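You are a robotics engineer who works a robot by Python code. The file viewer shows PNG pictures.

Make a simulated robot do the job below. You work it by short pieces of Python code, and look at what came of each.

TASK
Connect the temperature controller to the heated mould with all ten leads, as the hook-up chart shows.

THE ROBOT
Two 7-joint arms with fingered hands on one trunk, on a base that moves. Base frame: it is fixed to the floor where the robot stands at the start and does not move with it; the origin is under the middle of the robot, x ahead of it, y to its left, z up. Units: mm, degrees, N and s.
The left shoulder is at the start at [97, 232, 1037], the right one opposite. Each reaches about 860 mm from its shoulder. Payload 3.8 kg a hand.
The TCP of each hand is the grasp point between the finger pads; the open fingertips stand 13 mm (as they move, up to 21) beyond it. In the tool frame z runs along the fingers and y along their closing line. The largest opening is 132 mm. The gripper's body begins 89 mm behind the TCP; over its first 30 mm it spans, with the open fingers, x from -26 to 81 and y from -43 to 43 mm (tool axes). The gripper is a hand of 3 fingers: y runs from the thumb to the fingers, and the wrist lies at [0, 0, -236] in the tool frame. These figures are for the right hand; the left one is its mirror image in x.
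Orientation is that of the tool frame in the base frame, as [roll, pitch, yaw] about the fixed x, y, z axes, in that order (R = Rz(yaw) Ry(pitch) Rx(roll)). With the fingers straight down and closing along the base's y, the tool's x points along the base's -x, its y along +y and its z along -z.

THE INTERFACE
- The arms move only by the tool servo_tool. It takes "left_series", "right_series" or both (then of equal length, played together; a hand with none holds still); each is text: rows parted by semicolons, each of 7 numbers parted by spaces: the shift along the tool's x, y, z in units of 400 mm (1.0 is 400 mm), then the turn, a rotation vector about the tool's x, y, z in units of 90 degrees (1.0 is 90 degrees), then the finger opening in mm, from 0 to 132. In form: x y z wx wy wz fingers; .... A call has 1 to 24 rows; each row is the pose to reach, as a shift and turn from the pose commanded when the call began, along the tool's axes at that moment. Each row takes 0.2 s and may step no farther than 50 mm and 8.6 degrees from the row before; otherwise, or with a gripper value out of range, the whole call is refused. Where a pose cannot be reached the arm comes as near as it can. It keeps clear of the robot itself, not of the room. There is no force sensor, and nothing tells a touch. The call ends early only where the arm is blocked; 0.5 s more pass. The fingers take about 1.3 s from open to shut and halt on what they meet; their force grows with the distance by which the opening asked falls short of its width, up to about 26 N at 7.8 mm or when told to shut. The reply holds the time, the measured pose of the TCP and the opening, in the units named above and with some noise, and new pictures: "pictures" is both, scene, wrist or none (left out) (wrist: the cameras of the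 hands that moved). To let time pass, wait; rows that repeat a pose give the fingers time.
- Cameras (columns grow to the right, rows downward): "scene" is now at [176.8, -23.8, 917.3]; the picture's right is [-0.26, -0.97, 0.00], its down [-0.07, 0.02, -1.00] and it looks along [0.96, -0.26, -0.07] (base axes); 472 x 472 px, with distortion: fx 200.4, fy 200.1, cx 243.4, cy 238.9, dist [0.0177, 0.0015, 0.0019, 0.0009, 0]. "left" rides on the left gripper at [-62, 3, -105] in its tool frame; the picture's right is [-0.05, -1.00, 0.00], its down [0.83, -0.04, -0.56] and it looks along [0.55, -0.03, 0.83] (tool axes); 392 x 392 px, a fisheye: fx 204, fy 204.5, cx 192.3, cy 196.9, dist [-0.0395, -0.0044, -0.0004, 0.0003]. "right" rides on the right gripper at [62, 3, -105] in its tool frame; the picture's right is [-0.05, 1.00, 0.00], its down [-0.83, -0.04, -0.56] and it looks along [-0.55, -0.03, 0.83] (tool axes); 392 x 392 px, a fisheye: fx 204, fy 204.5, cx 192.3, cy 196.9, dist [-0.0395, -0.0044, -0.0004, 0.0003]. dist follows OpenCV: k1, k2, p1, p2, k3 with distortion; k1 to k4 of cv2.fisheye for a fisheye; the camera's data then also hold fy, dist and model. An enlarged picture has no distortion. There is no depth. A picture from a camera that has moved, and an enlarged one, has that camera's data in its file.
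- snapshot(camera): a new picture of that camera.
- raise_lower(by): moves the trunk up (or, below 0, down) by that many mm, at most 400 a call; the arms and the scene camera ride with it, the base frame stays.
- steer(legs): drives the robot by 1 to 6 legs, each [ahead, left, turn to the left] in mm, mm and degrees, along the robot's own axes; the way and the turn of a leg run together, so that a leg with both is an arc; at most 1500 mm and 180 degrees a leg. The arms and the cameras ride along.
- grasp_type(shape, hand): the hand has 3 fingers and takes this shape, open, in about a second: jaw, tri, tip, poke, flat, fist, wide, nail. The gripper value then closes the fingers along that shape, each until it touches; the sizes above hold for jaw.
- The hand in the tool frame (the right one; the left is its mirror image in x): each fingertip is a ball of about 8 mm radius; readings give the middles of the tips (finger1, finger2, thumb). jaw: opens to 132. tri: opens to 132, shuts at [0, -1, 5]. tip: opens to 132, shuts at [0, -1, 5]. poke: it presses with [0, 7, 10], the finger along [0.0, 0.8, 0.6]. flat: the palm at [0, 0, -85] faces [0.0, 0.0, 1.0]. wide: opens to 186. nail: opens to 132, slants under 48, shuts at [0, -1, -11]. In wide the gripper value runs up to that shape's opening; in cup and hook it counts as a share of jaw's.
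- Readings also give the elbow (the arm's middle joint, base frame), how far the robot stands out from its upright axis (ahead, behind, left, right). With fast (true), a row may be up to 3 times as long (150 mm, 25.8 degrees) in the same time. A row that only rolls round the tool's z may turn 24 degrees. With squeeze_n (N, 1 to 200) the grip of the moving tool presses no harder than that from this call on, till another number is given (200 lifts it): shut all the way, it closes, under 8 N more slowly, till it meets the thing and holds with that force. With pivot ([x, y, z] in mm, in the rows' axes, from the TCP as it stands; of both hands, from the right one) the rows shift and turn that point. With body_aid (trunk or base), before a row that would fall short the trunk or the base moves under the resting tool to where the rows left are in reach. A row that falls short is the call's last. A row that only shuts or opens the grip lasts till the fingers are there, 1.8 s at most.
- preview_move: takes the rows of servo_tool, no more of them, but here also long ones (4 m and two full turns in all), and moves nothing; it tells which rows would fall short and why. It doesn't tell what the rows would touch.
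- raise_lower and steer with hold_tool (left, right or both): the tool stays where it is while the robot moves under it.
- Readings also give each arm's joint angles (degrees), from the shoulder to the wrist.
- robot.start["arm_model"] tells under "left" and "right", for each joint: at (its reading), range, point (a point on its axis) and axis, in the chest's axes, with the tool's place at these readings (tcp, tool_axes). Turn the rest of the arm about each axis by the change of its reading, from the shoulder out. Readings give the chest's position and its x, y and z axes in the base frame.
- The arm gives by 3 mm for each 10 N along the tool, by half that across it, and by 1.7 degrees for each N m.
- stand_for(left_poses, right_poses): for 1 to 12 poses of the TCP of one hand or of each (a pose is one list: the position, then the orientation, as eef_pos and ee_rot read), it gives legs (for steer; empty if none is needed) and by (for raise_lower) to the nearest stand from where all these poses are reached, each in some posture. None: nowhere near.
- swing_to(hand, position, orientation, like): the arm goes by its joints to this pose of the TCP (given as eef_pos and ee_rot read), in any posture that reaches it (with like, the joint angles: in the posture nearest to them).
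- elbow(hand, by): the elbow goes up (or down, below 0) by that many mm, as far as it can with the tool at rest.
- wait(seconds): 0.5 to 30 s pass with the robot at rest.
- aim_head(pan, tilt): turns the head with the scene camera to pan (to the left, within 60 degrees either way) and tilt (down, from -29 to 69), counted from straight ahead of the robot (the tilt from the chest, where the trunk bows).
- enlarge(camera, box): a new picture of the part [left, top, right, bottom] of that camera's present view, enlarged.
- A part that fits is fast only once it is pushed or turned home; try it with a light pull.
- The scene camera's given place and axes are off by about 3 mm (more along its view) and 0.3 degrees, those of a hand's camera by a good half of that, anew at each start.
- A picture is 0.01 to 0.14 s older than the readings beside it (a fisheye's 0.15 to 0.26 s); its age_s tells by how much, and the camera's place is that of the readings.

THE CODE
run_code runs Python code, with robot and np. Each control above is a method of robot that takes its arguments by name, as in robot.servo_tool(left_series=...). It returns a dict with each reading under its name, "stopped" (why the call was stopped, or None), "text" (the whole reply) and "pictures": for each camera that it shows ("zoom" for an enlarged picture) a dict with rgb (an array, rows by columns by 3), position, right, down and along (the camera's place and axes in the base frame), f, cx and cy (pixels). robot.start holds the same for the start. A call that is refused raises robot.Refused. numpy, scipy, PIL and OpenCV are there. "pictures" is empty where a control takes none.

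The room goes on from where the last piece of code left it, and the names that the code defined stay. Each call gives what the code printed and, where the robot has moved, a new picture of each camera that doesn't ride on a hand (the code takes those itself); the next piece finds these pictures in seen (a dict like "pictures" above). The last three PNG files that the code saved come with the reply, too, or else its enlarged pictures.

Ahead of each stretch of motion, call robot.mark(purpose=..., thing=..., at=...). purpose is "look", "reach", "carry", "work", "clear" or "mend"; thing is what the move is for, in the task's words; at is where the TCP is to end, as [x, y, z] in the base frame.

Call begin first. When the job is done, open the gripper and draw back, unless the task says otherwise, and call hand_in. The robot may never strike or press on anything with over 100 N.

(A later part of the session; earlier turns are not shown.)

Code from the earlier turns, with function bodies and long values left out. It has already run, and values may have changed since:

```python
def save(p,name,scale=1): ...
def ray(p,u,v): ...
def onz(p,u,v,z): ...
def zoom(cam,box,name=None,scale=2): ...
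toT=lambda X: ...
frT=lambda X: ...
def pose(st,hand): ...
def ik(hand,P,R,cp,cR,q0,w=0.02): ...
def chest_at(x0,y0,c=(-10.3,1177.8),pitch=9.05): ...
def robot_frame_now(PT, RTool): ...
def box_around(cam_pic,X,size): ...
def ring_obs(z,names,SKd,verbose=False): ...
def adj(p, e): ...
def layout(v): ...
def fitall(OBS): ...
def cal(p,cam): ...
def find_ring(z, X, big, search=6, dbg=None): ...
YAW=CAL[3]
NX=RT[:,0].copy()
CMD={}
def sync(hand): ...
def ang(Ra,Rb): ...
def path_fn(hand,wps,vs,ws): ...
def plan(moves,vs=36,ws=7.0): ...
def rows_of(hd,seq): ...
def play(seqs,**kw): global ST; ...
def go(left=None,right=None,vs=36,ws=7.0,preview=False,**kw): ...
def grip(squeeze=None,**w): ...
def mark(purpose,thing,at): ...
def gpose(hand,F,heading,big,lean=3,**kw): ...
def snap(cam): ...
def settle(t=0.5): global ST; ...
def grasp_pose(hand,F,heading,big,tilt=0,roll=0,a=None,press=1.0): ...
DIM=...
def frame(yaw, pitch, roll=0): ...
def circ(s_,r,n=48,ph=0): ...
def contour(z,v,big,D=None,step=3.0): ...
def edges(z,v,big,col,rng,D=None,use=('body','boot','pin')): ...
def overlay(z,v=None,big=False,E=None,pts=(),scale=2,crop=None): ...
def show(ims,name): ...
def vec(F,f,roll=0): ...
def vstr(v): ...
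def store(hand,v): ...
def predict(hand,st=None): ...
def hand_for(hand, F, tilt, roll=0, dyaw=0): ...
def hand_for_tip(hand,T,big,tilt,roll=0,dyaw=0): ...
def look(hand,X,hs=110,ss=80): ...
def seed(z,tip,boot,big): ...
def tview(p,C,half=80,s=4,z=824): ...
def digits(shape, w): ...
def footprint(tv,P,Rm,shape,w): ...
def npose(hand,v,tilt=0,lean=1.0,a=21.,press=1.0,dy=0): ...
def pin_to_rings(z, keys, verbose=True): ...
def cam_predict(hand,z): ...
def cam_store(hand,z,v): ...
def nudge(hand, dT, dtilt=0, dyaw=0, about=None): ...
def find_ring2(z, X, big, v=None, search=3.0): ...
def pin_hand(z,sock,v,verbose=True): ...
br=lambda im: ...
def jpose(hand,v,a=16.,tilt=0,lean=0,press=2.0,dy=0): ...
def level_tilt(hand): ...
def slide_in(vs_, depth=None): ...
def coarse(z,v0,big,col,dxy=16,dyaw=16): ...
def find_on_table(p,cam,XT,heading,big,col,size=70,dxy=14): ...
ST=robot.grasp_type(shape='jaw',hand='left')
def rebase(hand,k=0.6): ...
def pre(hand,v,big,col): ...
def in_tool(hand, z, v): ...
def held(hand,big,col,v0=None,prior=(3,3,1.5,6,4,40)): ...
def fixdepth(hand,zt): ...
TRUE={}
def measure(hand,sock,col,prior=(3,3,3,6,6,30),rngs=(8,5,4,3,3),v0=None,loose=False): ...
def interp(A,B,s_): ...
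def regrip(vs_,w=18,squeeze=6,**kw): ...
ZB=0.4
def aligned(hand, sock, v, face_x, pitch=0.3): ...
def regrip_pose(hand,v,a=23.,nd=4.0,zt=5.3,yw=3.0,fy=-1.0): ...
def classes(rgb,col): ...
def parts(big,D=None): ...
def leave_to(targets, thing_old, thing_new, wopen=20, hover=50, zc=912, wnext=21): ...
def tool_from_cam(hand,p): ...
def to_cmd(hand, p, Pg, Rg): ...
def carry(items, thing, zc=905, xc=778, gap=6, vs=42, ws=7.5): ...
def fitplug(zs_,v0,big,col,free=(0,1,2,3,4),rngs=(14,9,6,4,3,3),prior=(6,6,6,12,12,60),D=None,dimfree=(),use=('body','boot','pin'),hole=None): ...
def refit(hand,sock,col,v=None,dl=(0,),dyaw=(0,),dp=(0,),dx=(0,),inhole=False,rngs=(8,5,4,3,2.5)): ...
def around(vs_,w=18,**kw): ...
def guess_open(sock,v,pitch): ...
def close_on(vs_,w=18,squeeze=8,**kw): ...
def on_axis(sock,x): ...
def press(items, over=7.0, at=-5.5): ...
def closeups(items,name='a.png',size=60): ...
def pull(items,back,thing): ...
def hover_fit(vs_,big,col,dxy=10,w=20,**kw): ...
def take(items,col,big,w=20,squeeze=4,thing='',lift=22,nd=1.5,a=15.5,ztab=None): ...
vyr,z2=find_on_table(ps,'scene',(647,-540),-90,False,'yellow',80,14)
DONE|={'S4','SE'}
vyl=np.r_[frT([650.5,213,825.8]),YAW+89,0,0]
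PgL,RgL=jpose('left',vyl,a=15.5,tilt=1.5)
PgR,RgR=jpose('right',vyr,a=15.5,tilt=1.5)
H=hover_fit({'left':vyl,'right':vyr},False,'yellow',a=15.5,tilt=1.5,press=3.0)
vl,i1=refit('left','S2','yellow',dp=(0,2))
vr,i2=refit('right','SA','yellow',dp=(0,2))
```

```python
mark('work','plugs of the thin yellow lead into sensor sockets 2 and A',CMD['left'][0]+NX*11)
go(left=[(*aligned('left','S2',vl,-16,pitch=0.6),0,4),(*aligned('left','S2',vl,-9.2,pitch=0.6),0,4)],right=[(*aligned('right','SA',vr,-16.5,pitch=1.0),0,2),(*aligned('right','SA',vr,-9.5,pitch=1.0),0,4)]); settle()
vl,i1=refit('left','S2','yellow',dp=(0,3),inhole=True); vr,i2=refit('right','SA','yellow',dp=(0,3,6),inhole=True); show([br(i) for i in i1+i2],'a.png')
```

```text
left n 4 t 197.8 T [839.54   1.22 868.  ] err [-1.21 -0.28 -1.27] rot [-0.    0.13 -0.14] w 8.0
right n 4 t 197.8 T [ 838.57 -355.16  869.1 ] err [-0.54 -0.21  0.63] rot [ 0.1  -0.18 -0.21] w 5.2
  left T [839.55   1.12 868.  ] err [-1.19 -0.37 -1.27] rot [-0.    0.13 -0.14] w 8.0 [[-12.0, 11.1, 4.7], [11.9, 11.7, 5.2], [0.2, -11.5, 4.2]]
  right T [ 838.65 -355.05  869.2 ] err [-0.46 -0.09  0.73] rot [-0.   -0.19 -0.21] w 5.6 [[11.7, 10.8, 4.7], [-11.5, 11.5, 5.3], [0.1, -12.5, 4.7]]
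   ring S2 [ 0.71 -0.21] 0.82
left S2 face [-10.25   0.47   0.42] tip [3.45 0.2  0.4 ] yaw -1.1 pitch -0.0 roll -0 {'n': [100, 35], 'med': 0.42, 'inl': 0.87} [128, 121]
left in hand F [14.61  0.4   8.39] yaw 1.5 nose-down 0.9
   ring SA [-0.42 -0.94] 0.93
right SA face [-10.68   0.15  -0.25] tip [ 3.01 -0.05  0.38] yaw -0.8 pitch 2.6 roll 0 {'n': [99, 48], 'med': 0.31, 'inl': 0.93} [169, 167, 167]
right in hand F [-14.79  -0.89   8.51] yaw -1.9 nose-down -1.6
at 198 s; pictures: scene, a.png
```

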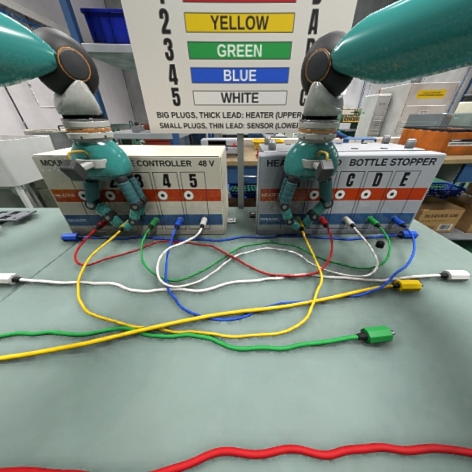

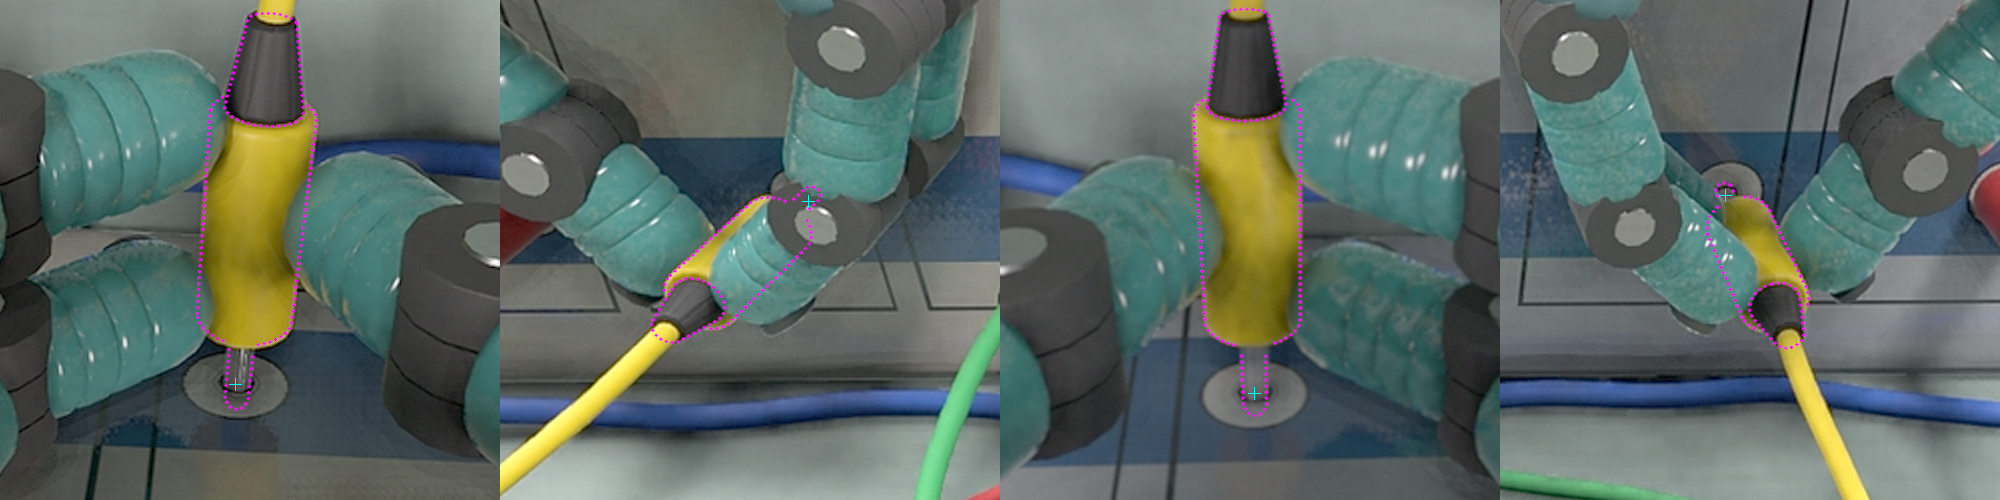

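```python
import inspect
mark('carry','plugs of the thin yellow lead',CMD['left'][0]+NX*1)
go(left=[(*nudge('left',[0.8,0,0]),0,3)],right=[(*nudge('right',[1.3,0,0]),0,3)])
for hd,d in (('left',0.8),('right',1.3)):
    TRUE[hd]=(TRUE[hd][0]+NX*d,TRUE[hd][1])
vl[:3]+=NX*0.6; vr[:3]+=NX*1.0
vl=guess_open('S2',vl,5.5); vr=guess_open('SA',vr,7)
mark('reach','plugs of the thin yellow lead, grip for pressing',CMD['left'][0]-NX*7)
around({'left':vl,'right':vr})
vl,i1=refit('left','S2','yellow',vl,dp=(-3,0,3),inhole=True)
vr,i2=refit('right','SA','yellow',vr,dp=(-3,0,3),inhole=True)
show(i1+i2,'a.png')
```

```text
left n 1 t 198.8 T [839.76   1.67 868.9 ] err [-1.78  0.17 -0.37] rot [ 0.    0.03 -0.14] w 8.0
right n 1 t 198.8 T [ 839.72 -354.24  869.  ] err [-0.69  0.71  0.53] rot [ 0.   -0.29 -0.21] w 5.6
  planned in-hand axis [ 1.   -0.05  0.07]
left shift [-9.24  0.16 -6.46] turn 9.7
  planned in-hand axis [-1.   -0.05  0.07]
right shift [-9.18 -0.49 -6.81] turn 10.1
left n 3 t 201.4 T [831.31   0.64 861.9 ] err [-0.99 -1.01 -0.91] rot [-0.26  0.25 -0.21] w 17.1
right n 3 t 201.4 T [ 832.31 -355.38  861.7 ] err [1.08 0.06 0.04] rot [-0.16  0.01 -0.24] w 17.6
  left T [831.19   0.72 861.9 ] err [-1.11 -0.93 -0.91] rot [-0.26  0.25 -0.21] w 17.1 [[-12.4, 17.7, 6.4], [11.6, 17.4, 4.3], [-0.1, -17.8, 3.7]]
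  right T [ 832.21 -355.4   861.7 ] err [0.98 0.04 0.04] rot [-0.16  0.01 -0.24] w 17.6 [[12.5, 16.6, 5.4], [-12.5, 16.4, 4.6], [-0.3, -19.6, 4.5]]
   ring S2 [-0.85 -0.38] 0.74
left S2 face [-9.79  0.51 -0.49] tip [3.86 0.13 0.64] yaw -1.6 pitch 4.7 roll -0 {'n': [133, 49], 'med': 0.29, 'inl': 0.96} [221, 221, 218]
left in hand F [22.19 -0.99  5.46] yaw -2.5 nose-down 4.7
   ring SA [-0.78  0.38] 0.79
right SA face [-10.21   0.17  -1.08] tip [3.37 0.1  0.76] yaw -0.3 pitch 7.7 roll 0 {'n': [131, 77], 'med': 0.25, 'inl': 1.0} [277, 269, 262]
right in hand F [-21.32  -0.96   7.19] yaw -2.4 nose-down 3.1
at 202 s; pictures: scene, a.png
```

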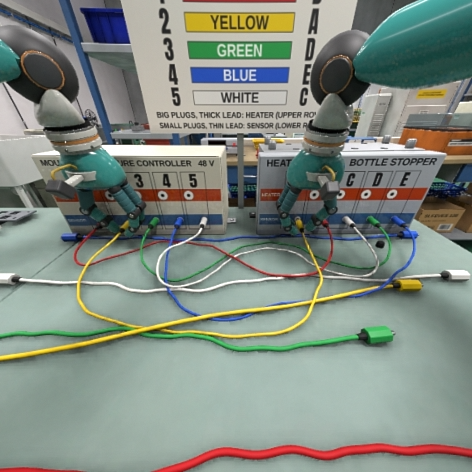

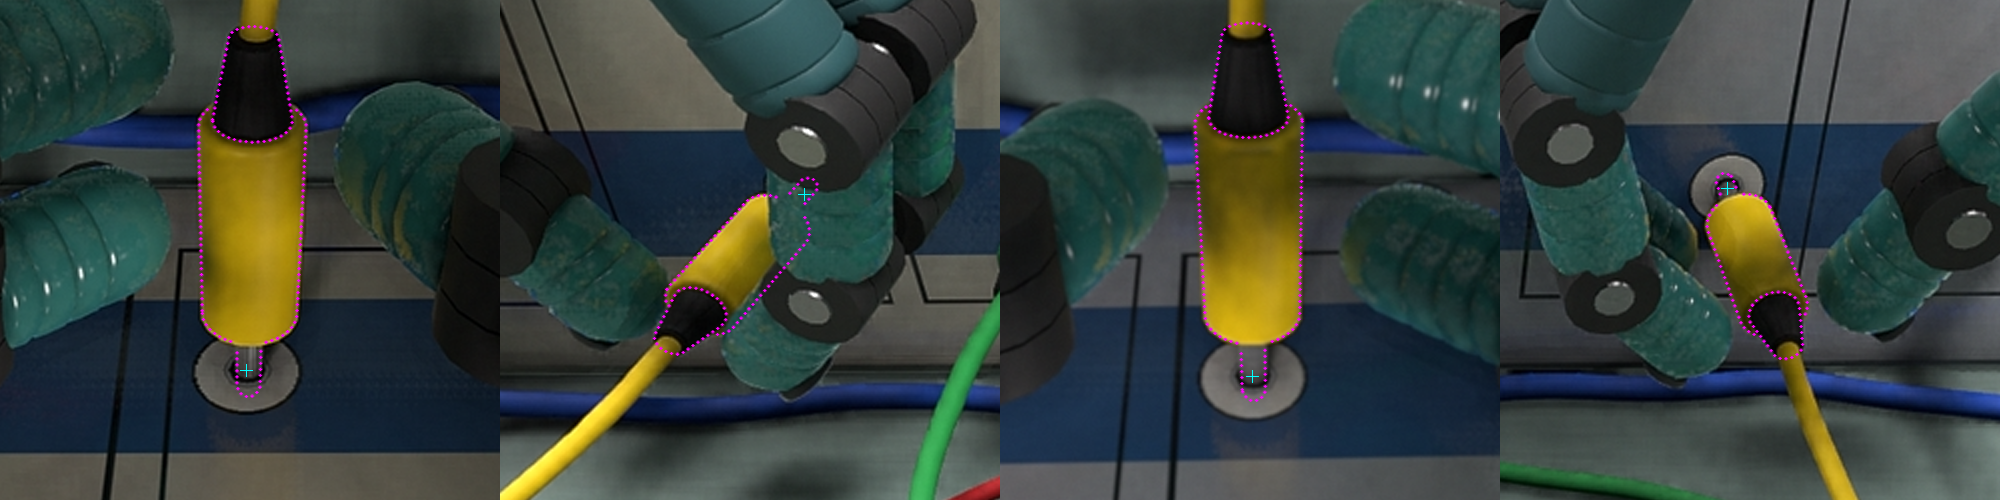

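```python
close_on({'left':vl,'right':vr})
mark('work','plugs of the thin yellow lead, into sockets 2 and A',CMD['left'][0]+NX*4.5)
go(left=[(*aligned('left','S2',vl,-9.5),0,4),(*aligned('left','S2',vl,-5.5),0,3)],right=[(*aligned('right','SA',vr,-9.7),0,4),(*aligned('right','SA',vr,-5.5),0,3)],ws=5); settle()
vl,i1=refit('left','S2','yellow',on_axis('S2',-7),dx=(-1.5,0,1.5),inhole=True)
vr,i2=refit('right','SA','yellow',on_axis('SA',-7),dx=(-1.5,0,1.5),inhole=True)
show(i1+i2,'a.png')
```

```text
planned in-hand axis [ 1.   -0.05  0.07]
left trim [-0.99  0.23  1.58] turn 0.9
  planned in-hand axis [-1.   -0.05  0.07]
right trim [-1.63 -0.27 -0.98] turn 1.1
left n 2 t 204.1 T [831.25   0.94 862.  ] err [-0.06 -0.95 -2.39] rot [ 0.03  0.13 -0.17] w 2.7
right n 2 t 204.1 T [ 831.35 -356.27  859.5 ] err [ 1.75 -0.56 -1.18] rot [ 0.23 -0.06 -0.59] w 7.4
left n 3 t 205.2 T [834.58   1.64 865.7 ] err [-1.33  0.93 -1.39] rot [ 0.04  0.14 -0.11] w 2.7
right n 3 t 205.2 T [ 834.27 -355.54  865.3 ] err [-0.51  0.46  0.06] rot [ 0.22  0.04 -0.36] w 7.5
  left T [834.68   1.66 865.8 ] err [-1.23  0.95 -1.29] rot [ 0.04  0.14 -0.11] w 2.7 [[-11.4, 8.7, 5.5], [12.0, 11.4, 4.8], [0.4, -11.6, 5.5]]
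  right T [ 834.25 -355.44  865.6 ] err [-0.52  0.56  0.36] rot [ 0.21  0.14 -0.26] w 7.5 [[11.7, 10.7, 4.8], [-11.8, 11.6, 4.5], [0.4, -11.1, 4.0]]
   ring S2 [-0.67 -0.53] 0.7
left S2 face [-6.81 -0.05 -0.13] tip [6.86 0.16 0.8 ] yaw 0.9 pitch 3.9 roll 0 {'n': [86, 15], 'med': 0.3, 'inl': 0.94} [119, 117, 116]
left in hand F [22.99 -1.63  6.59] yaw -3.8 nose-down 0.5
   ring SA [-1.52 -0.35] 0.75
right SA face [-9.02  0.52  0.43] tip [ 4.66 -0.05  0.64] yaw -2.4 pitch 0.9 roll 0 {'n': [101, 28], 'med': 0.45, 'inl': 0.88} [119, 114, 112]
right in hand F [-22.32  -0.39   7.3 ] yaw -5.3 nose-down 3.2
at 206 s; pictures: scene, a.png
```

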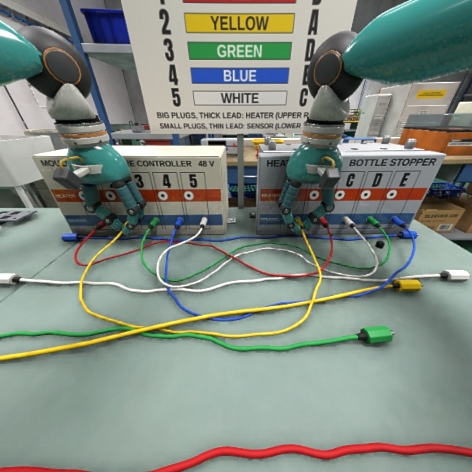

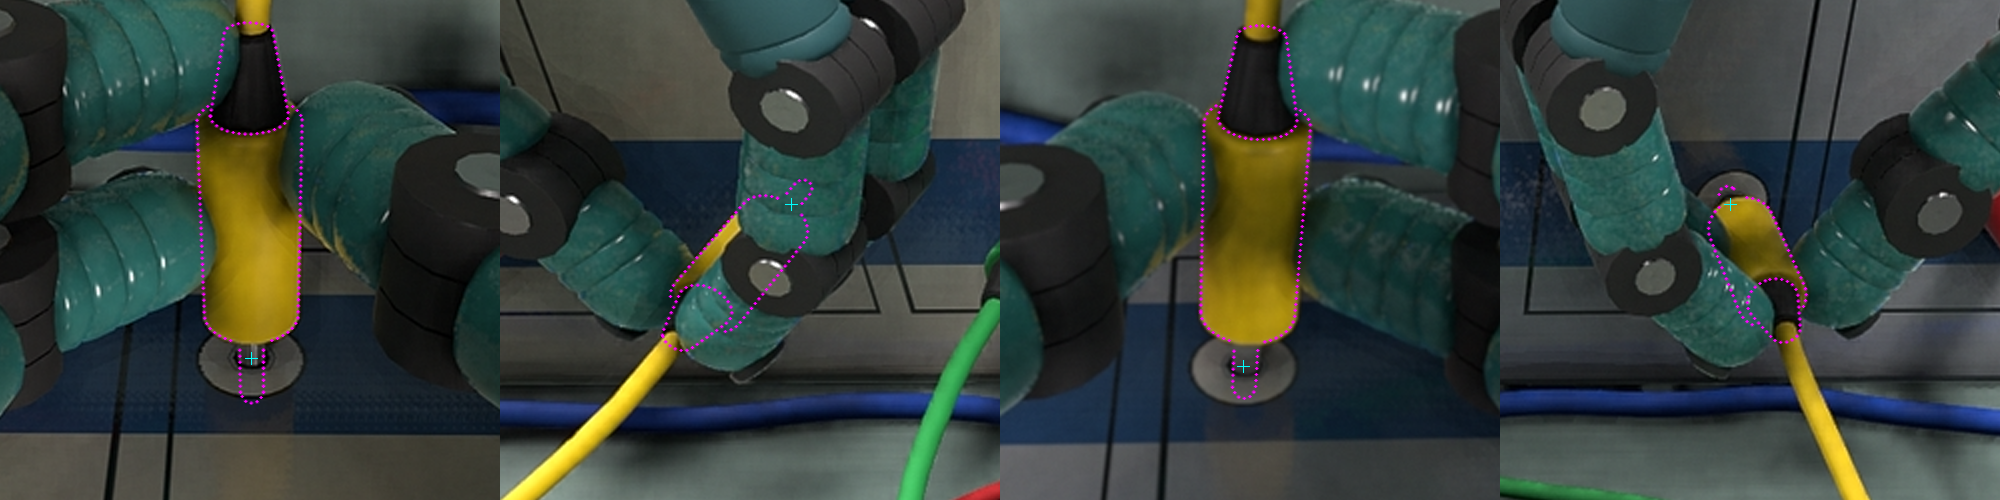

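```python
mark('work','plugs of the thin yellow lead, press home',CMD['left'][0]+NX*6)
go(left=[(*nudge('left',[0,0,0.5]),0,3)],right=[(*nudge('right',[0.8,-1.3,0]),0,3)])
press({'left':(0,0),'right':(0,0)},over=8.6)
closeups({'left':'S2','right':'SA'})
```

```text
left n 1 t 206.1 T [835.02  -0.21 865.6 ] err [-0.9  -0.92 -1.99] rot [ 0.04  0.14 -0.11] w 2.7
right n 1 t 206.1 T [ 834.71 -356.88  865.4 ] err [-0.86  0.42  0.16] rot [ 0.21  0.14 -0.26] w 7.5
left n 6 t 207.4 T [841.32   0.93 867.7 ] err [-8.7   0.22 -0.79] rot [ 0.17  0.73 -0.  ] w 3.0
right n 6 t 207.4 T [ 842.51 -357.29  865.8 ] err [-7.16  0.01 -0.34] rot [ 0.09  0.53 -0.27] w 6.6
  left T [841.32   0.93 867.7 ] err [-8.7   0.22 -0.79] rot [0.27 0.73 0.  ] w 3.0 [[-11.6, 9.2, 5.2], [11.8, 10.3, 5.6], [0.4, -10.9, 4.4]]
  right T [ 842.51 -357.29  865.9 ] err [-7.16  0.01 -0.24] rot [ 0.09  0.53 -0.27] w 6.6 [[11.7, 10.7, 4.8], [-12.7, 11.5, 3.9], [0.5, -10.0, 2.7]]
at 208 s; pictures: scene, a.png
```

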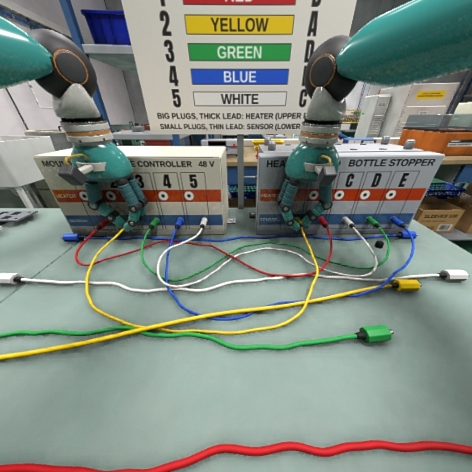

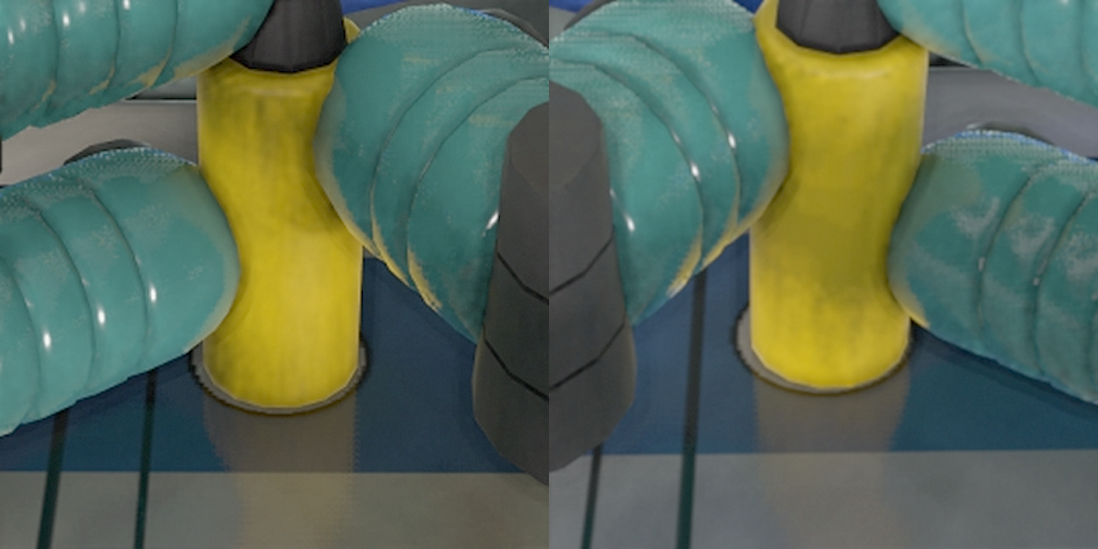

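```python
pull(['left','right'],10.5,'plugs of the thin yellow lead')
closeups({'left':'S2','right':'SA'})
ps=cal(snap('scene'),'s'); save(ps,'b.png',2)
```

```text
left n 4 t 209.2 T [841.14   0.8  867.8 ] err [1.62 0.09 0.01] rot [-0.17 -0.15  0.07] w 3.0
right n 4 t 209.2 T [ 841.33 -356.39  866.9 ] err [2.16 0.91 1.46] rot [ 0.24 -0.26 -0.36] w 6.5
  left T [841.04   0.78 867.7 ] err [ 1.52  0.07 -0.09] rot [-0.17 -0.15  0.07] w 3.3 [[-12.2, 10.8, 5.9], [12.0, 11.9, 5.7], [-0.1, -11.5, 4.8]]
  right T [ 841.23 -356.41  866.8 ] err [2.06 0.89 1.36] rot [ 0.24 -0.26 -0.36] w 5.9 [[12.5, 11.8, 5.8], [-12.4, 12.4, 4.9], [-0.1, -12.0, 4.7]]
at 210 s; pictures: scene, a.png, b.png
```

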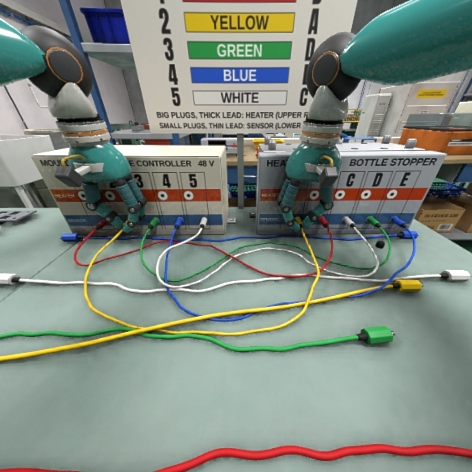

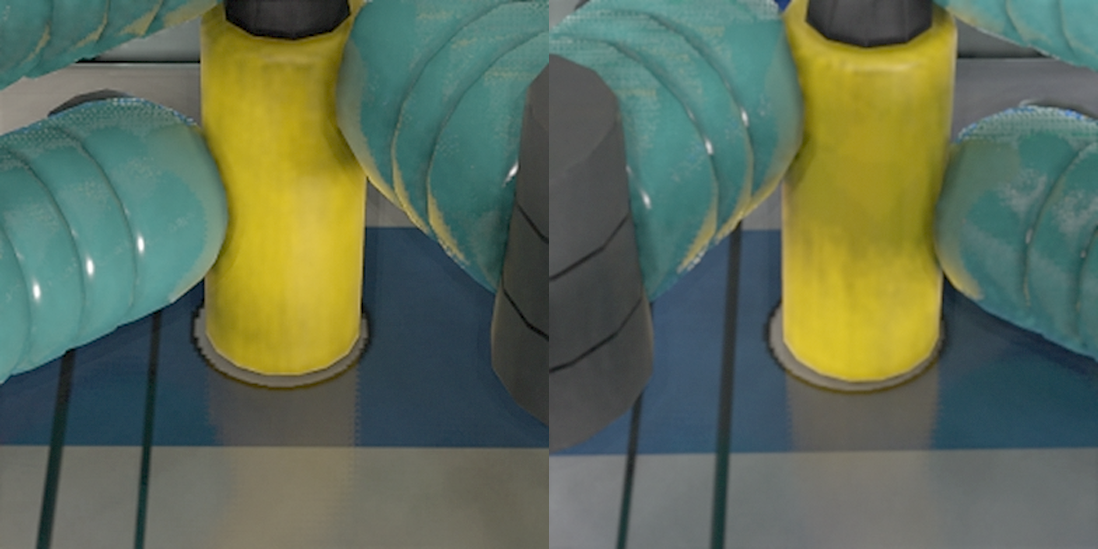

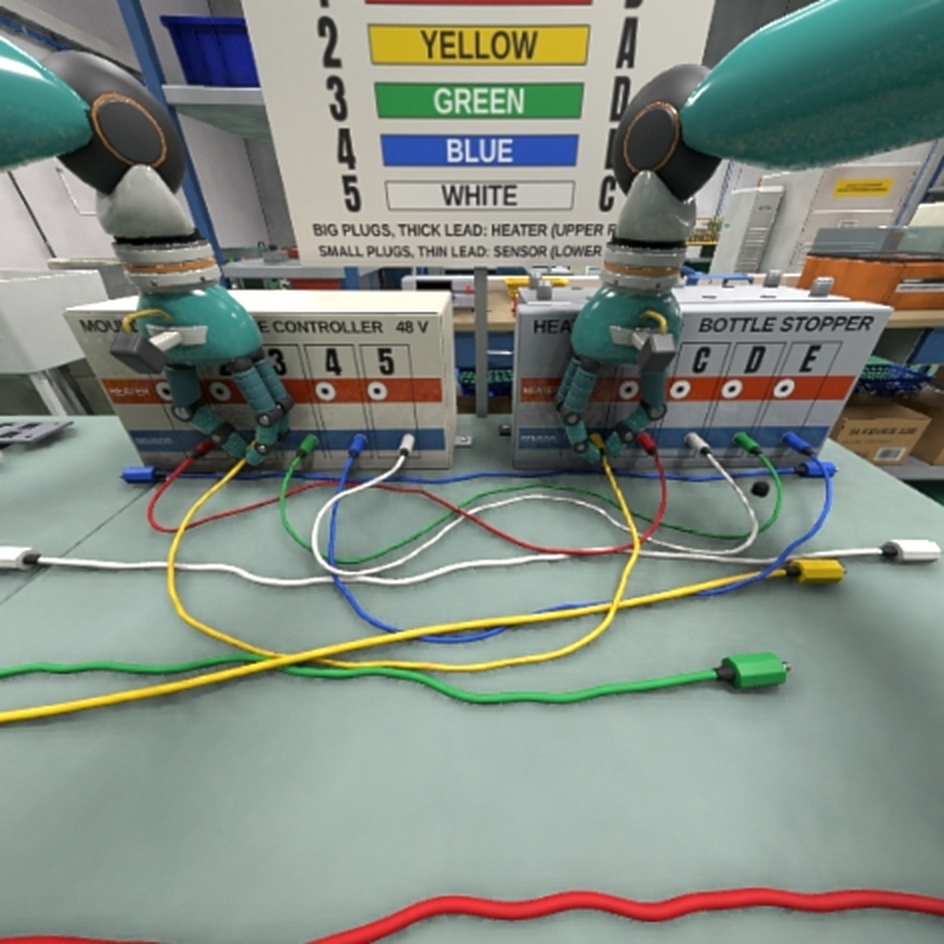

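```python
DONE|={'S2','SA'}
ps=cal(snap('scene'),'s')
vR,z=find_on_table(ps,'scene',(719,-596),-90,True,'white',70,14)
ims=[overlay(z,vR,True)]
ims.append(overlay(zoom('scene',box_around(ps,frT([727,140,828]),70))))
ims.append(overlay(zoom('scene',box_around(ps,frT([825,-560,835]),80))))
show(ims,'a.png')
print(toT(onz(ps,(18,279),828.4)) if True else '')
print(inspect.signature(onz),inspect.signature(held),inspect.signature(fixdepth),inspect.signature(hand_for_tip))
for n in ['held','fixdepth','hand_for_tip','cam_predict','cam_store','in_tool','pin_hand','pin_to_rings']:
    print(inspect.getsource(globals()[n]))
```

```text
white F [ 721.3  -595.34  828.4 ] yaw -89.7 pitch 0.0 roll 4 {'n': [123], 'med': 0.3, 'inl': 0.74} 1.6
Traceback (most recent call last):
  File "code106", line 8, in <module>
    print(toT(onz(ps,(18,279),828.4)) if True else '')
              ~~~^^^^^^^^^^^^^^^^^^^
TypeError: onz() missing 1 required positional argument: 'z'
at 210 s; pictures: none, as the robot has not moved
```

```python
show(ims,'a.png')
print(toT(onz(ps,18,279,828.4)))
```

```text
[721.58 122.01 828.4 ]
at 210 s; pictures: none, as the robot has not moved
```

```python
vL=np.r_[frT([724,158,828.4]),YAW+90,0,0]; vR[5]=0
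GB=dict(a=22,tilt=3,press=1.5)
leave_to({'left':jpose('left',vL,**GB),'right':jpose('right',vR,**GB)},'plugs of the thin yellow lead','plugs of the thick white lead',wopen=20,hover=42,zc=912,wnext=30)
settle()
H=hover_fit({'left':vL,'right':vR},True,'white',12,30,**GB)
```

```text
left n 1 t 210.6 T [839.14   2.27 866.  ] err [-0.37  1.56 -1.79] rot [-0.06 -0.06 -0.02] w 20.7
right n 1 t 210.6 T [ 841.5  -356.77  866.5 ] err [2.33 0.53 1.06] rot [ 0.23 -0.16 -0.26] w 19.0
left n 22 t 215.5 T [725.88 136.01 876.4 ] err [1.88 0.43 0.79] rot [ 0.1  -0.   -0.23] w 29.4
right n 22 t 215.5 T [ 721.34 -570.21  875.4 ] err [ 0.14  2.71 -0.21] rot [ 0.3  0.  -0.5] w 28.3
  left T [725.68 135.98 876.2 ] err [1.68 0.4  0.59] rot [ 0.1  -0.   -0.33] w 29.4 [[-12.2, 23.0, 4.8], [11.8, 22.9, 4.9], [-0.2, -24.7, 3.9]]
  right T [ 721.6  -569.96  875.4 ] err [ 0.4   2.96 -0.21] rot [ 0.3  0.  -0.5] w 28.3 [[11.3, 23.4, 5.0], [-11.6, 23.0, 5.3], [0.3, -23.9, 4.1]]
white F [722.24 152.84 828.4 ] yaw 86.1 pitch 0.0 roll 5 {'n': [142], 'med': 0.27, 'inl': 0.82} 1.69
white F [ 721.49 -594.93  828.4 ] yaw -90.2 pitch 0.0 roll -2 {'n': [129], 'med': 0.27, 'inl': 0.85} 1.7
at 216 s; pictures: scene, a.png
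```

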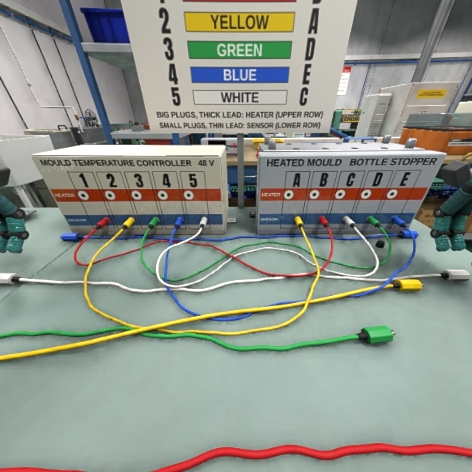

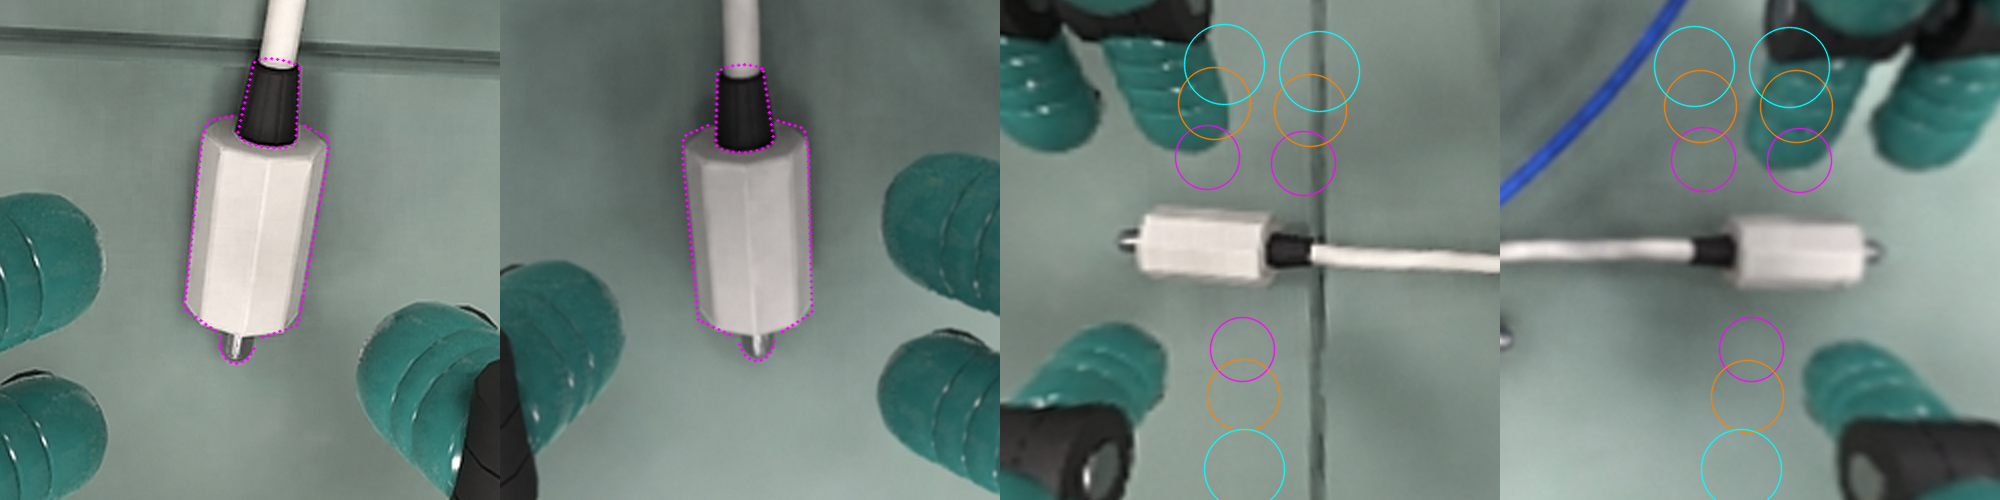

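```python
ps=cal(snap('scene'),'s'); pr_=cal(snap('right'),'r'); v=H['right'][2].copy(); v[5]=22.5
X=v[:3]-frame(v[3],0)[:,0]*12
zh=cal(zoom('right',box_around(pr_,X,90)),'r'); zs=cal(zoom('scene',box_around(ps,X,70)),'s')
for free in ((0,1,3,5),(0,1,2,3,5)):
    v2,info,E=fitplug([zh,zs],v,True,'white',free=free,rngs=(10,6,4,3,3),dimfree=('r','L','pr','pl','b0','b1','bl'))
    print(vstr(v2),info)
for hd in ('left','right'):
    p=cal(snap(hd),hd); v=H[hd][2].copy(); v[5]=22.5; z=cal(zoom(hd,box_around(p,v[:3]-frame(v[3],0)[:,0]*12,90)),hd)
    v3,info,E=fitplug([z],v,True,'white',free=(0,1,3,5),rngs=(10,6,4,3,3),dimfree=('r','L','pr','pl','b0','b1','bl')); print(hd,vstr(v3),info)
show([overlay(zh),overlay(zs)],'a.png')
```

```text
F [ 721.72 -595.38  828.4 ] yaw -90.0 pitch 0.0 roll 20 {'n': [196, 116], 'med': 0.43, 'inl': 0.72, 'D': {'r': 8.96, 'L': 28.38, 'pr': 0.55, 'pl': 9.1, 'b0': 4.33, 'b1': 3.55, 'bl': 8.23}}
F [ 721.72 -595.72  827.87] yaw -90.1 pitch 0.0 roll 21 {'n': [197, 125], 'med': 0.32, 'inl': 0.82, 'D': {'r': 9.02, 'L': 28.46, 'pr': 0.55, 'pl': 9.06, 'b0': 4.39, 'b1': 3.47, 'bl': 8.42}}
left F [722.38 153.19 828.4 ] yaw 86.4 pitch 0.0 roll 23 {'n': [209], 'med': 0.24, 'inl': 0.94, 'D': {'r': 9.04, 'L': 28.49, 'pr': 0.55, 'pl': 9.05, 'b0': 4.31, 'b1': 4.16, 'bl': 8.51}}
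right F [ 721.73 -595.32  828.4 ] yaw -90.1 pitch 0.0 roll 21 {'n': [191], 'med': 0.17, 'inl': 0.98, 'D': {'r': 8.99, 'L': 28.32, 'pr': 0.5, 'pl': 8.39, 'b0': 4.31, 'b1': 3.56, 'bl': 8.24}}
at 216 s; pictures: a.png
```

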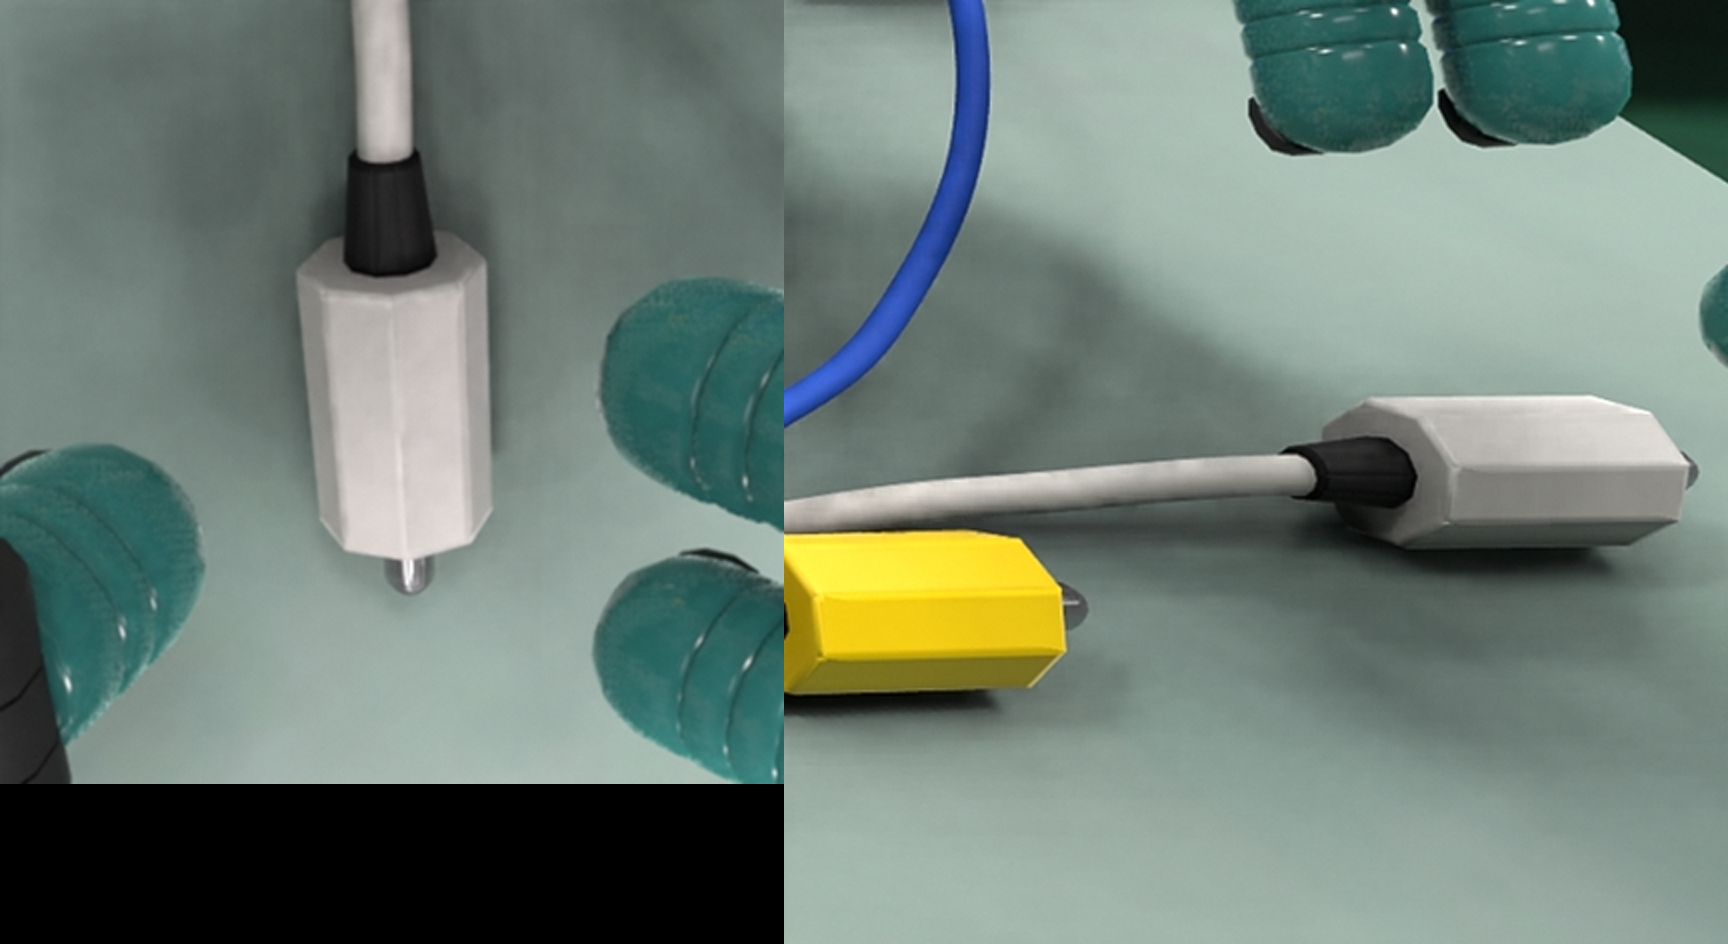

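```python
o,dr=ray(zh,410/2,571/2); v=H['right'][2]; f=frame(v[3],0)[:,0]
t=np.linalg.lstsq(np.c_[dr,-f],v2[:3]-o,rcond=None)[0]; print('pin ball centre ahead of face',t[1])
DIM[True].update(r=9.0,L=28.4,pr=2.5,pl=round(float(t[1]+2.5),1),b0=4.35,b1=3.5,bl=8.3); print(DIM[True])
src=inspect.getsource(find_on_table).replace("v0=np.r_[F,YAW+heading,0,0]","v0=np.r_[F,YAW+heading,0,22.5 if big else 0]"); exec(src)
def take(items,col,big,w=20,squeeze=4,thing='',lift=22,nd=1.5,a=15.5,ztab=None):
    mv={}; W=w if isinstance(w,dict) else {hd:w for hd in items}
    for hd,it in items.items():
        p,(Pg,Rg)=it[:2]; Pc,Rc=to_cmd(hd,p,Pg,Rg); mv[hd]=[(Pc+[0,0,17],Rc,W[hd],13),(Pc,Rc,W[hd],8)]
    go(**mv); grip(squeeze=squeeze,**{hd:0 for hd in items}); robot.wait(seconds=0.5)
    mark('carry',thing,CMD[next(iter(items))][0]+[0,0,lift])
    go(**{hd:[(*nudge(hd,[0,0,lift]),0,8)] for hd in items}); look_held(items,col,big,nd,a,ztab)
def look_held(items,col,big,nd,a,ztab=None):
    ims=[]; zt=(ztab if ztab is not None else (5.4 if big else 8.2))+a*np.sin(np.radians(nd))
    for hd in items:
        sg=1 if hd=='left' else -1; p=cal(snap(hd),hd); T=tool_from_cam(hd,p); Rm=pose(ST,hd)[1]
        v0=vec(T+Rm@[sg*a,0,zt],Rm@[sg*np.cos(np.radians(nd)),0,np.sin(np.radians(nd))]); v0[5]=22.5 if big else 0
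        v,im=held(hd,big,col,v0,prior=(4,4,0.3,8,0.5,20)); fixdepth(hd,zt); ims.append(im)
        print('   tips',ST[hd+'_fingertips'])
    show(ims,'a.png')
H=hover_fit({'left':H['left'][2],'right':H['right'][2]},True,'white',6,30,**GB)
take(H,'white',True,w=30,squeeze=10,thing='plugs of the thick white lead',lift=24,nd=3,a=22)
```

```text
pin ball centre ahead of face 6.768214481360536
{'r': 9.0, 'L': 28.4, 'pr': 2.5, 'pl': 9.3, 'b0': 4.35, 'b1': 3.5, 'bl': 8.3, 'ch': 0.5}
white F [722.42 153.1  828.4 ] yaw 86.1 pitch 0.0 roll 24 {'n': [132], 'med': 0.22, 'inl': 0.95} 1.7
white F [ 721.74 -595.32  828.4 ] yaw -90.0 pitch 0.0 roll 21 {'n': [131], 'med': 0.18, 'inl': 0.95} 1.7
left n 5 t 217.3 T [721.3 129.9 834.9] err [1.6  0.99 1.49] rot [-0.21 -0.19 -0.3 ] w 30.1
right n 5 t 217.3 T [ 722.43 -572.86  835.7 ] err [0.43 0.93 1.83] rot [ 0.2  -0.2  -0.05] w 28.9
left n 1 t 218.0 T [719.86 129.43 835.4 ] err [0.16 0.53 1.99] rot [-0.2   0.01 -0.19] w 18.0
right n 1 t 218.0 T [ 722.88 -572.58  836.  ] err [0.88 1.21 2.13] rot [ 0.2  -0.4  -0.14] w 14.5
left n 3 t 219.8 T [718.74 130.55 858.8 ] err [-0.96  1.64  1.39] rot [-0.1   0.01 -0.19] w 12.8
right n 3 t 219.8 T [ 720.56 -572.08  857.1 ] err [-1.44  1.71 -0.77] rot [-0.1  -0.1  -0.06] w 10.8
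left in hand F [22.33 -1.75  5.74] yaw -1.6 nose-down 1.8
    {'n': [108], 'med': 0.22, 'inl': 0.93}
   tips [[-11.7, 8.7, 5.1], [11.8, 13.8, 5.1], [0.2, -16.8, 4.6]]
right in hand F [-22.22  -0.62   8.43] yaw -6.1 nose-down 2.4
    {'n': [100], 'med': 0.25, 'inl': 0.82}
   tips [[12.8, 11.9, 5.2], [-12.0, 14.1, 4.9], [0.3, -15.0, 3.6]]
at 220 s; pictures: scene, a.png
```

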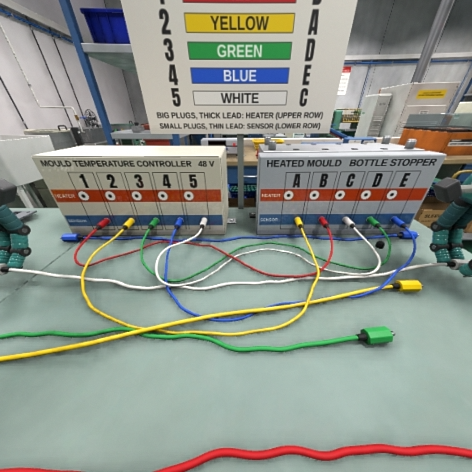

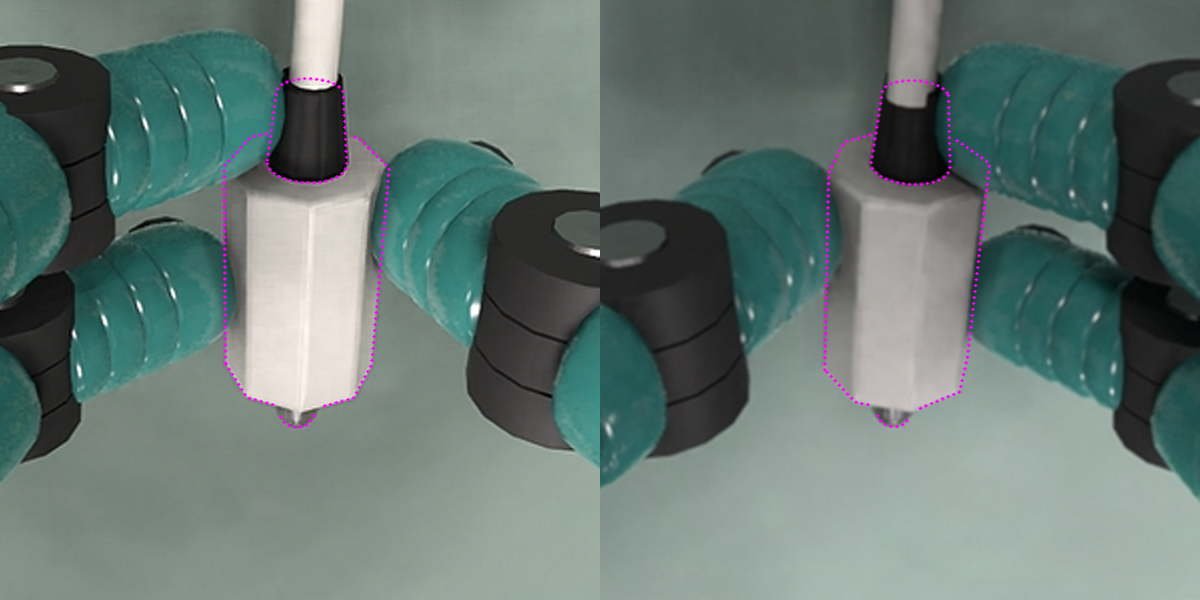

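```python
print(level_tilt('left'),level_tilt('right'))
carry({'left':('H5',3),'right':('HC',3)},'plugs of the thick white lead',zc=930,xc=765,gap=7,vs=36,ws=7)
vl,i1=refit('left','H5','white',dp=(-3,0,3))
vr,i2=refit('right','HC','white',dp=(-3,0,3))
show(i1+i2,'a.png')
```

```text
1.8274243517955207 2.4165583912039863
left n 17 t 223.7 T [ 824.78 -129.91  920.4 ] err [-0.63 -0.07 -0.34] rot [0.   0.1  0.07] w 12.1
right n 17 t 223.7 T [ 828.08 -436.94  921.3 ] err [ 0.37 -0.34  0.35] rot [ 0.21 -0.08  0.04] w 10.7
  left T [ 824.9  -129.99  920.4 ] err [-0.51 -0.15 -0.34] rot [ 0.   -0.    0.17] w 12.1 [[-11.7, 8.7, 5.1], [12.3, 12.6, 4.8], [-0.1, -16.1, 4.7]]
  right T [ 827.96 -437.37  921.3 ] err [ 0.25 -0.77  0.35] rot [ 0.12 -0.19 -0.26] w 10.7 [[12.8, 11.9, 5.2], [-12.0, 14.1, 4.9], [0.3, -15.0, 3.6]]
   ring H5 [ 1.34 -0.8 ] 0.91
left H5 face [-16.14   0.02  -0.58] tip [-6.84 -0.   -0.48] yaw -0.2 pitch 0.7 roll 22 {'n': [83, 45], 'med': 0.17, 'inl': 0.92} [176, 171, 171]
left in hand F [22.21 -1.67  6.39] yaw -1.3 nose-down 2.3
   ring HC [-0.72  1.39] 0.82
right HC face [-14.74  -1.65   0.68] tip [-5.44 -1.73  0.66] yaw -0.5 pitch -0.1 roll 9 {'n': [88, 29], 'med': 0.26, 'inl': 0.91} [140, 138, 135]
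right in hand F [-21.31  -0.64   6.71] yaw -6.4 nose-down 3.3
at 224 s; pictures: scene, a.png
```

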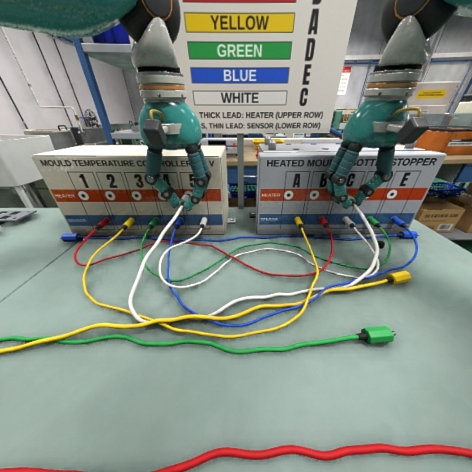

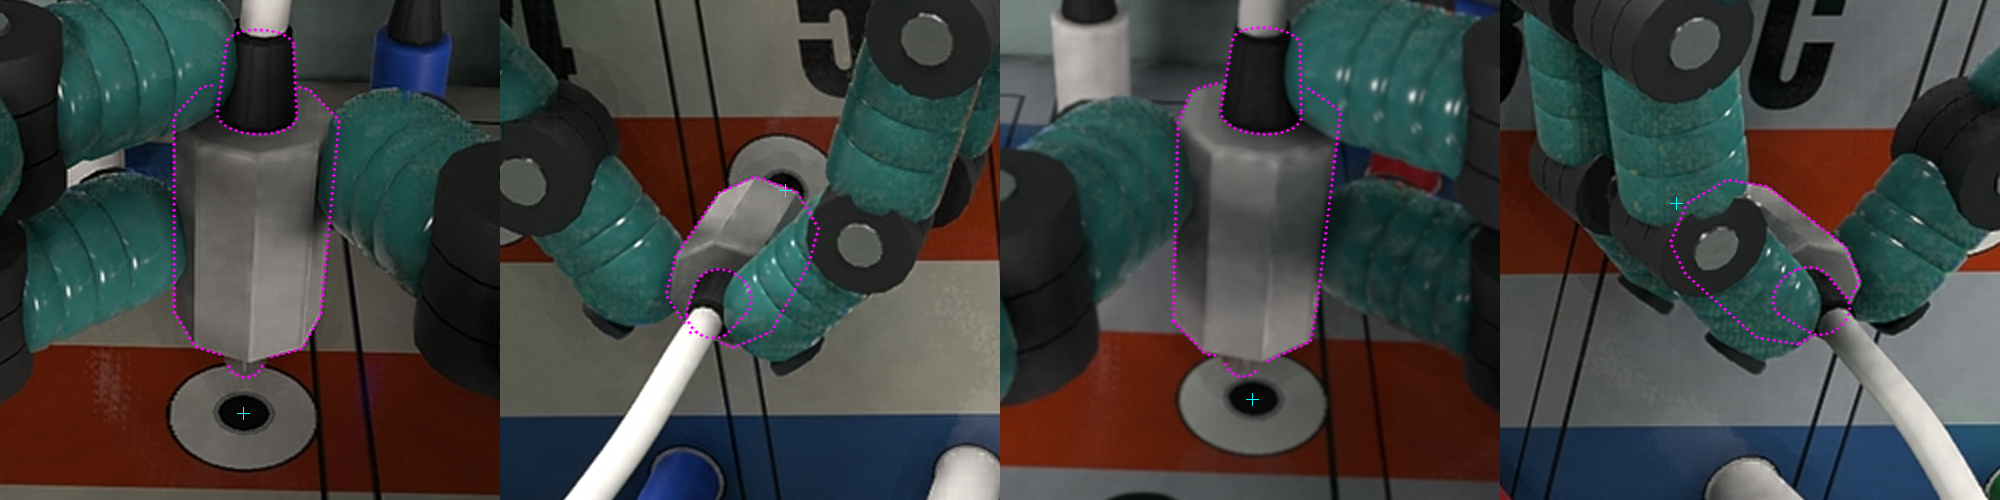

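```python
print(ZB)
mark('work','plugs of the thick white lead, into heater sockets 5 and C',CMD['left'][0]+NX*11)
go(left=[(*aligned('left','H5',vl,-11.5),0,4),(*aligned('left','H5',vl,-5),0,3)],right=[(*aligned('right','HC',vr,-11.5),0,4),(*aligned('right','HC',vr,-5),0,3)],ws=5); settle()
vl,i1=refit('left','H5','white',dp=(-2,0,2))
vr,i2=refit('right','HC','white',dp=(-2,0,2))
show(i1+i2,'a.png')
```

```text
0.4
left n 4 t 225.5 T [ 834.72 -129.23  922.  ] err [-1.87  0.7   0.13] rot [ 0.01 -0.07 -0.18] w 12.1
right n 4 t 225.5 T [ 836.96 -435.44  919.9 ] err [-0.47 -0.3  -0.62] rot [ 0.13  0.11 -0.16] w 10.7
  left T [ 834.84 -129.31  921.9 ] err [-1.75  0.62  0.03] rot [ 0.01 -0.07 -0.18] w 12.1 [[-11.7, 8.7, 5.1], [12.3, 12.6, 4.8], [-0.1, -16.1, 4.7]]
  right T [ 837.04 -435.32  919.8 ] err [-0.39 -0.18 -0.72] rot [ 0.13  0.11 -0.16] w 10.7 [[12.8, 11.9, 5.2], [-12.0, 14.1, 4.9], [0.3, -15.0, 3.6]]
   ring H5 [ 0.34 -0.16] 0.62
left H5 face [-6.79  0.07  0.11] tip [2.51 0.04 0.03] yaw -0.2 pitch -0.5 roll 21 {'n': [79, 46], 'med': 0.22, 'inl': 0.9} [156, 154, 152]
left in hand F [21.57 -1.73  5.5 ] yaw -1.4 nose-down 3.2
   ring HC [-1.12  0.39] 0.6
right HC face [-6.73  0.11  0.1 ] tip [2.57 0.07 0.16] yaw -0.3 pitch 0.4 roll 10 {'n': [89, 31], 'med': 0.17, 'inl': 0.92} [165, 159, 156]
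right in hand F [-21.68  -1.29   7.47] yaw -6.8 nose-down 2.9
at 226 s; pictures: scene, a.png
```

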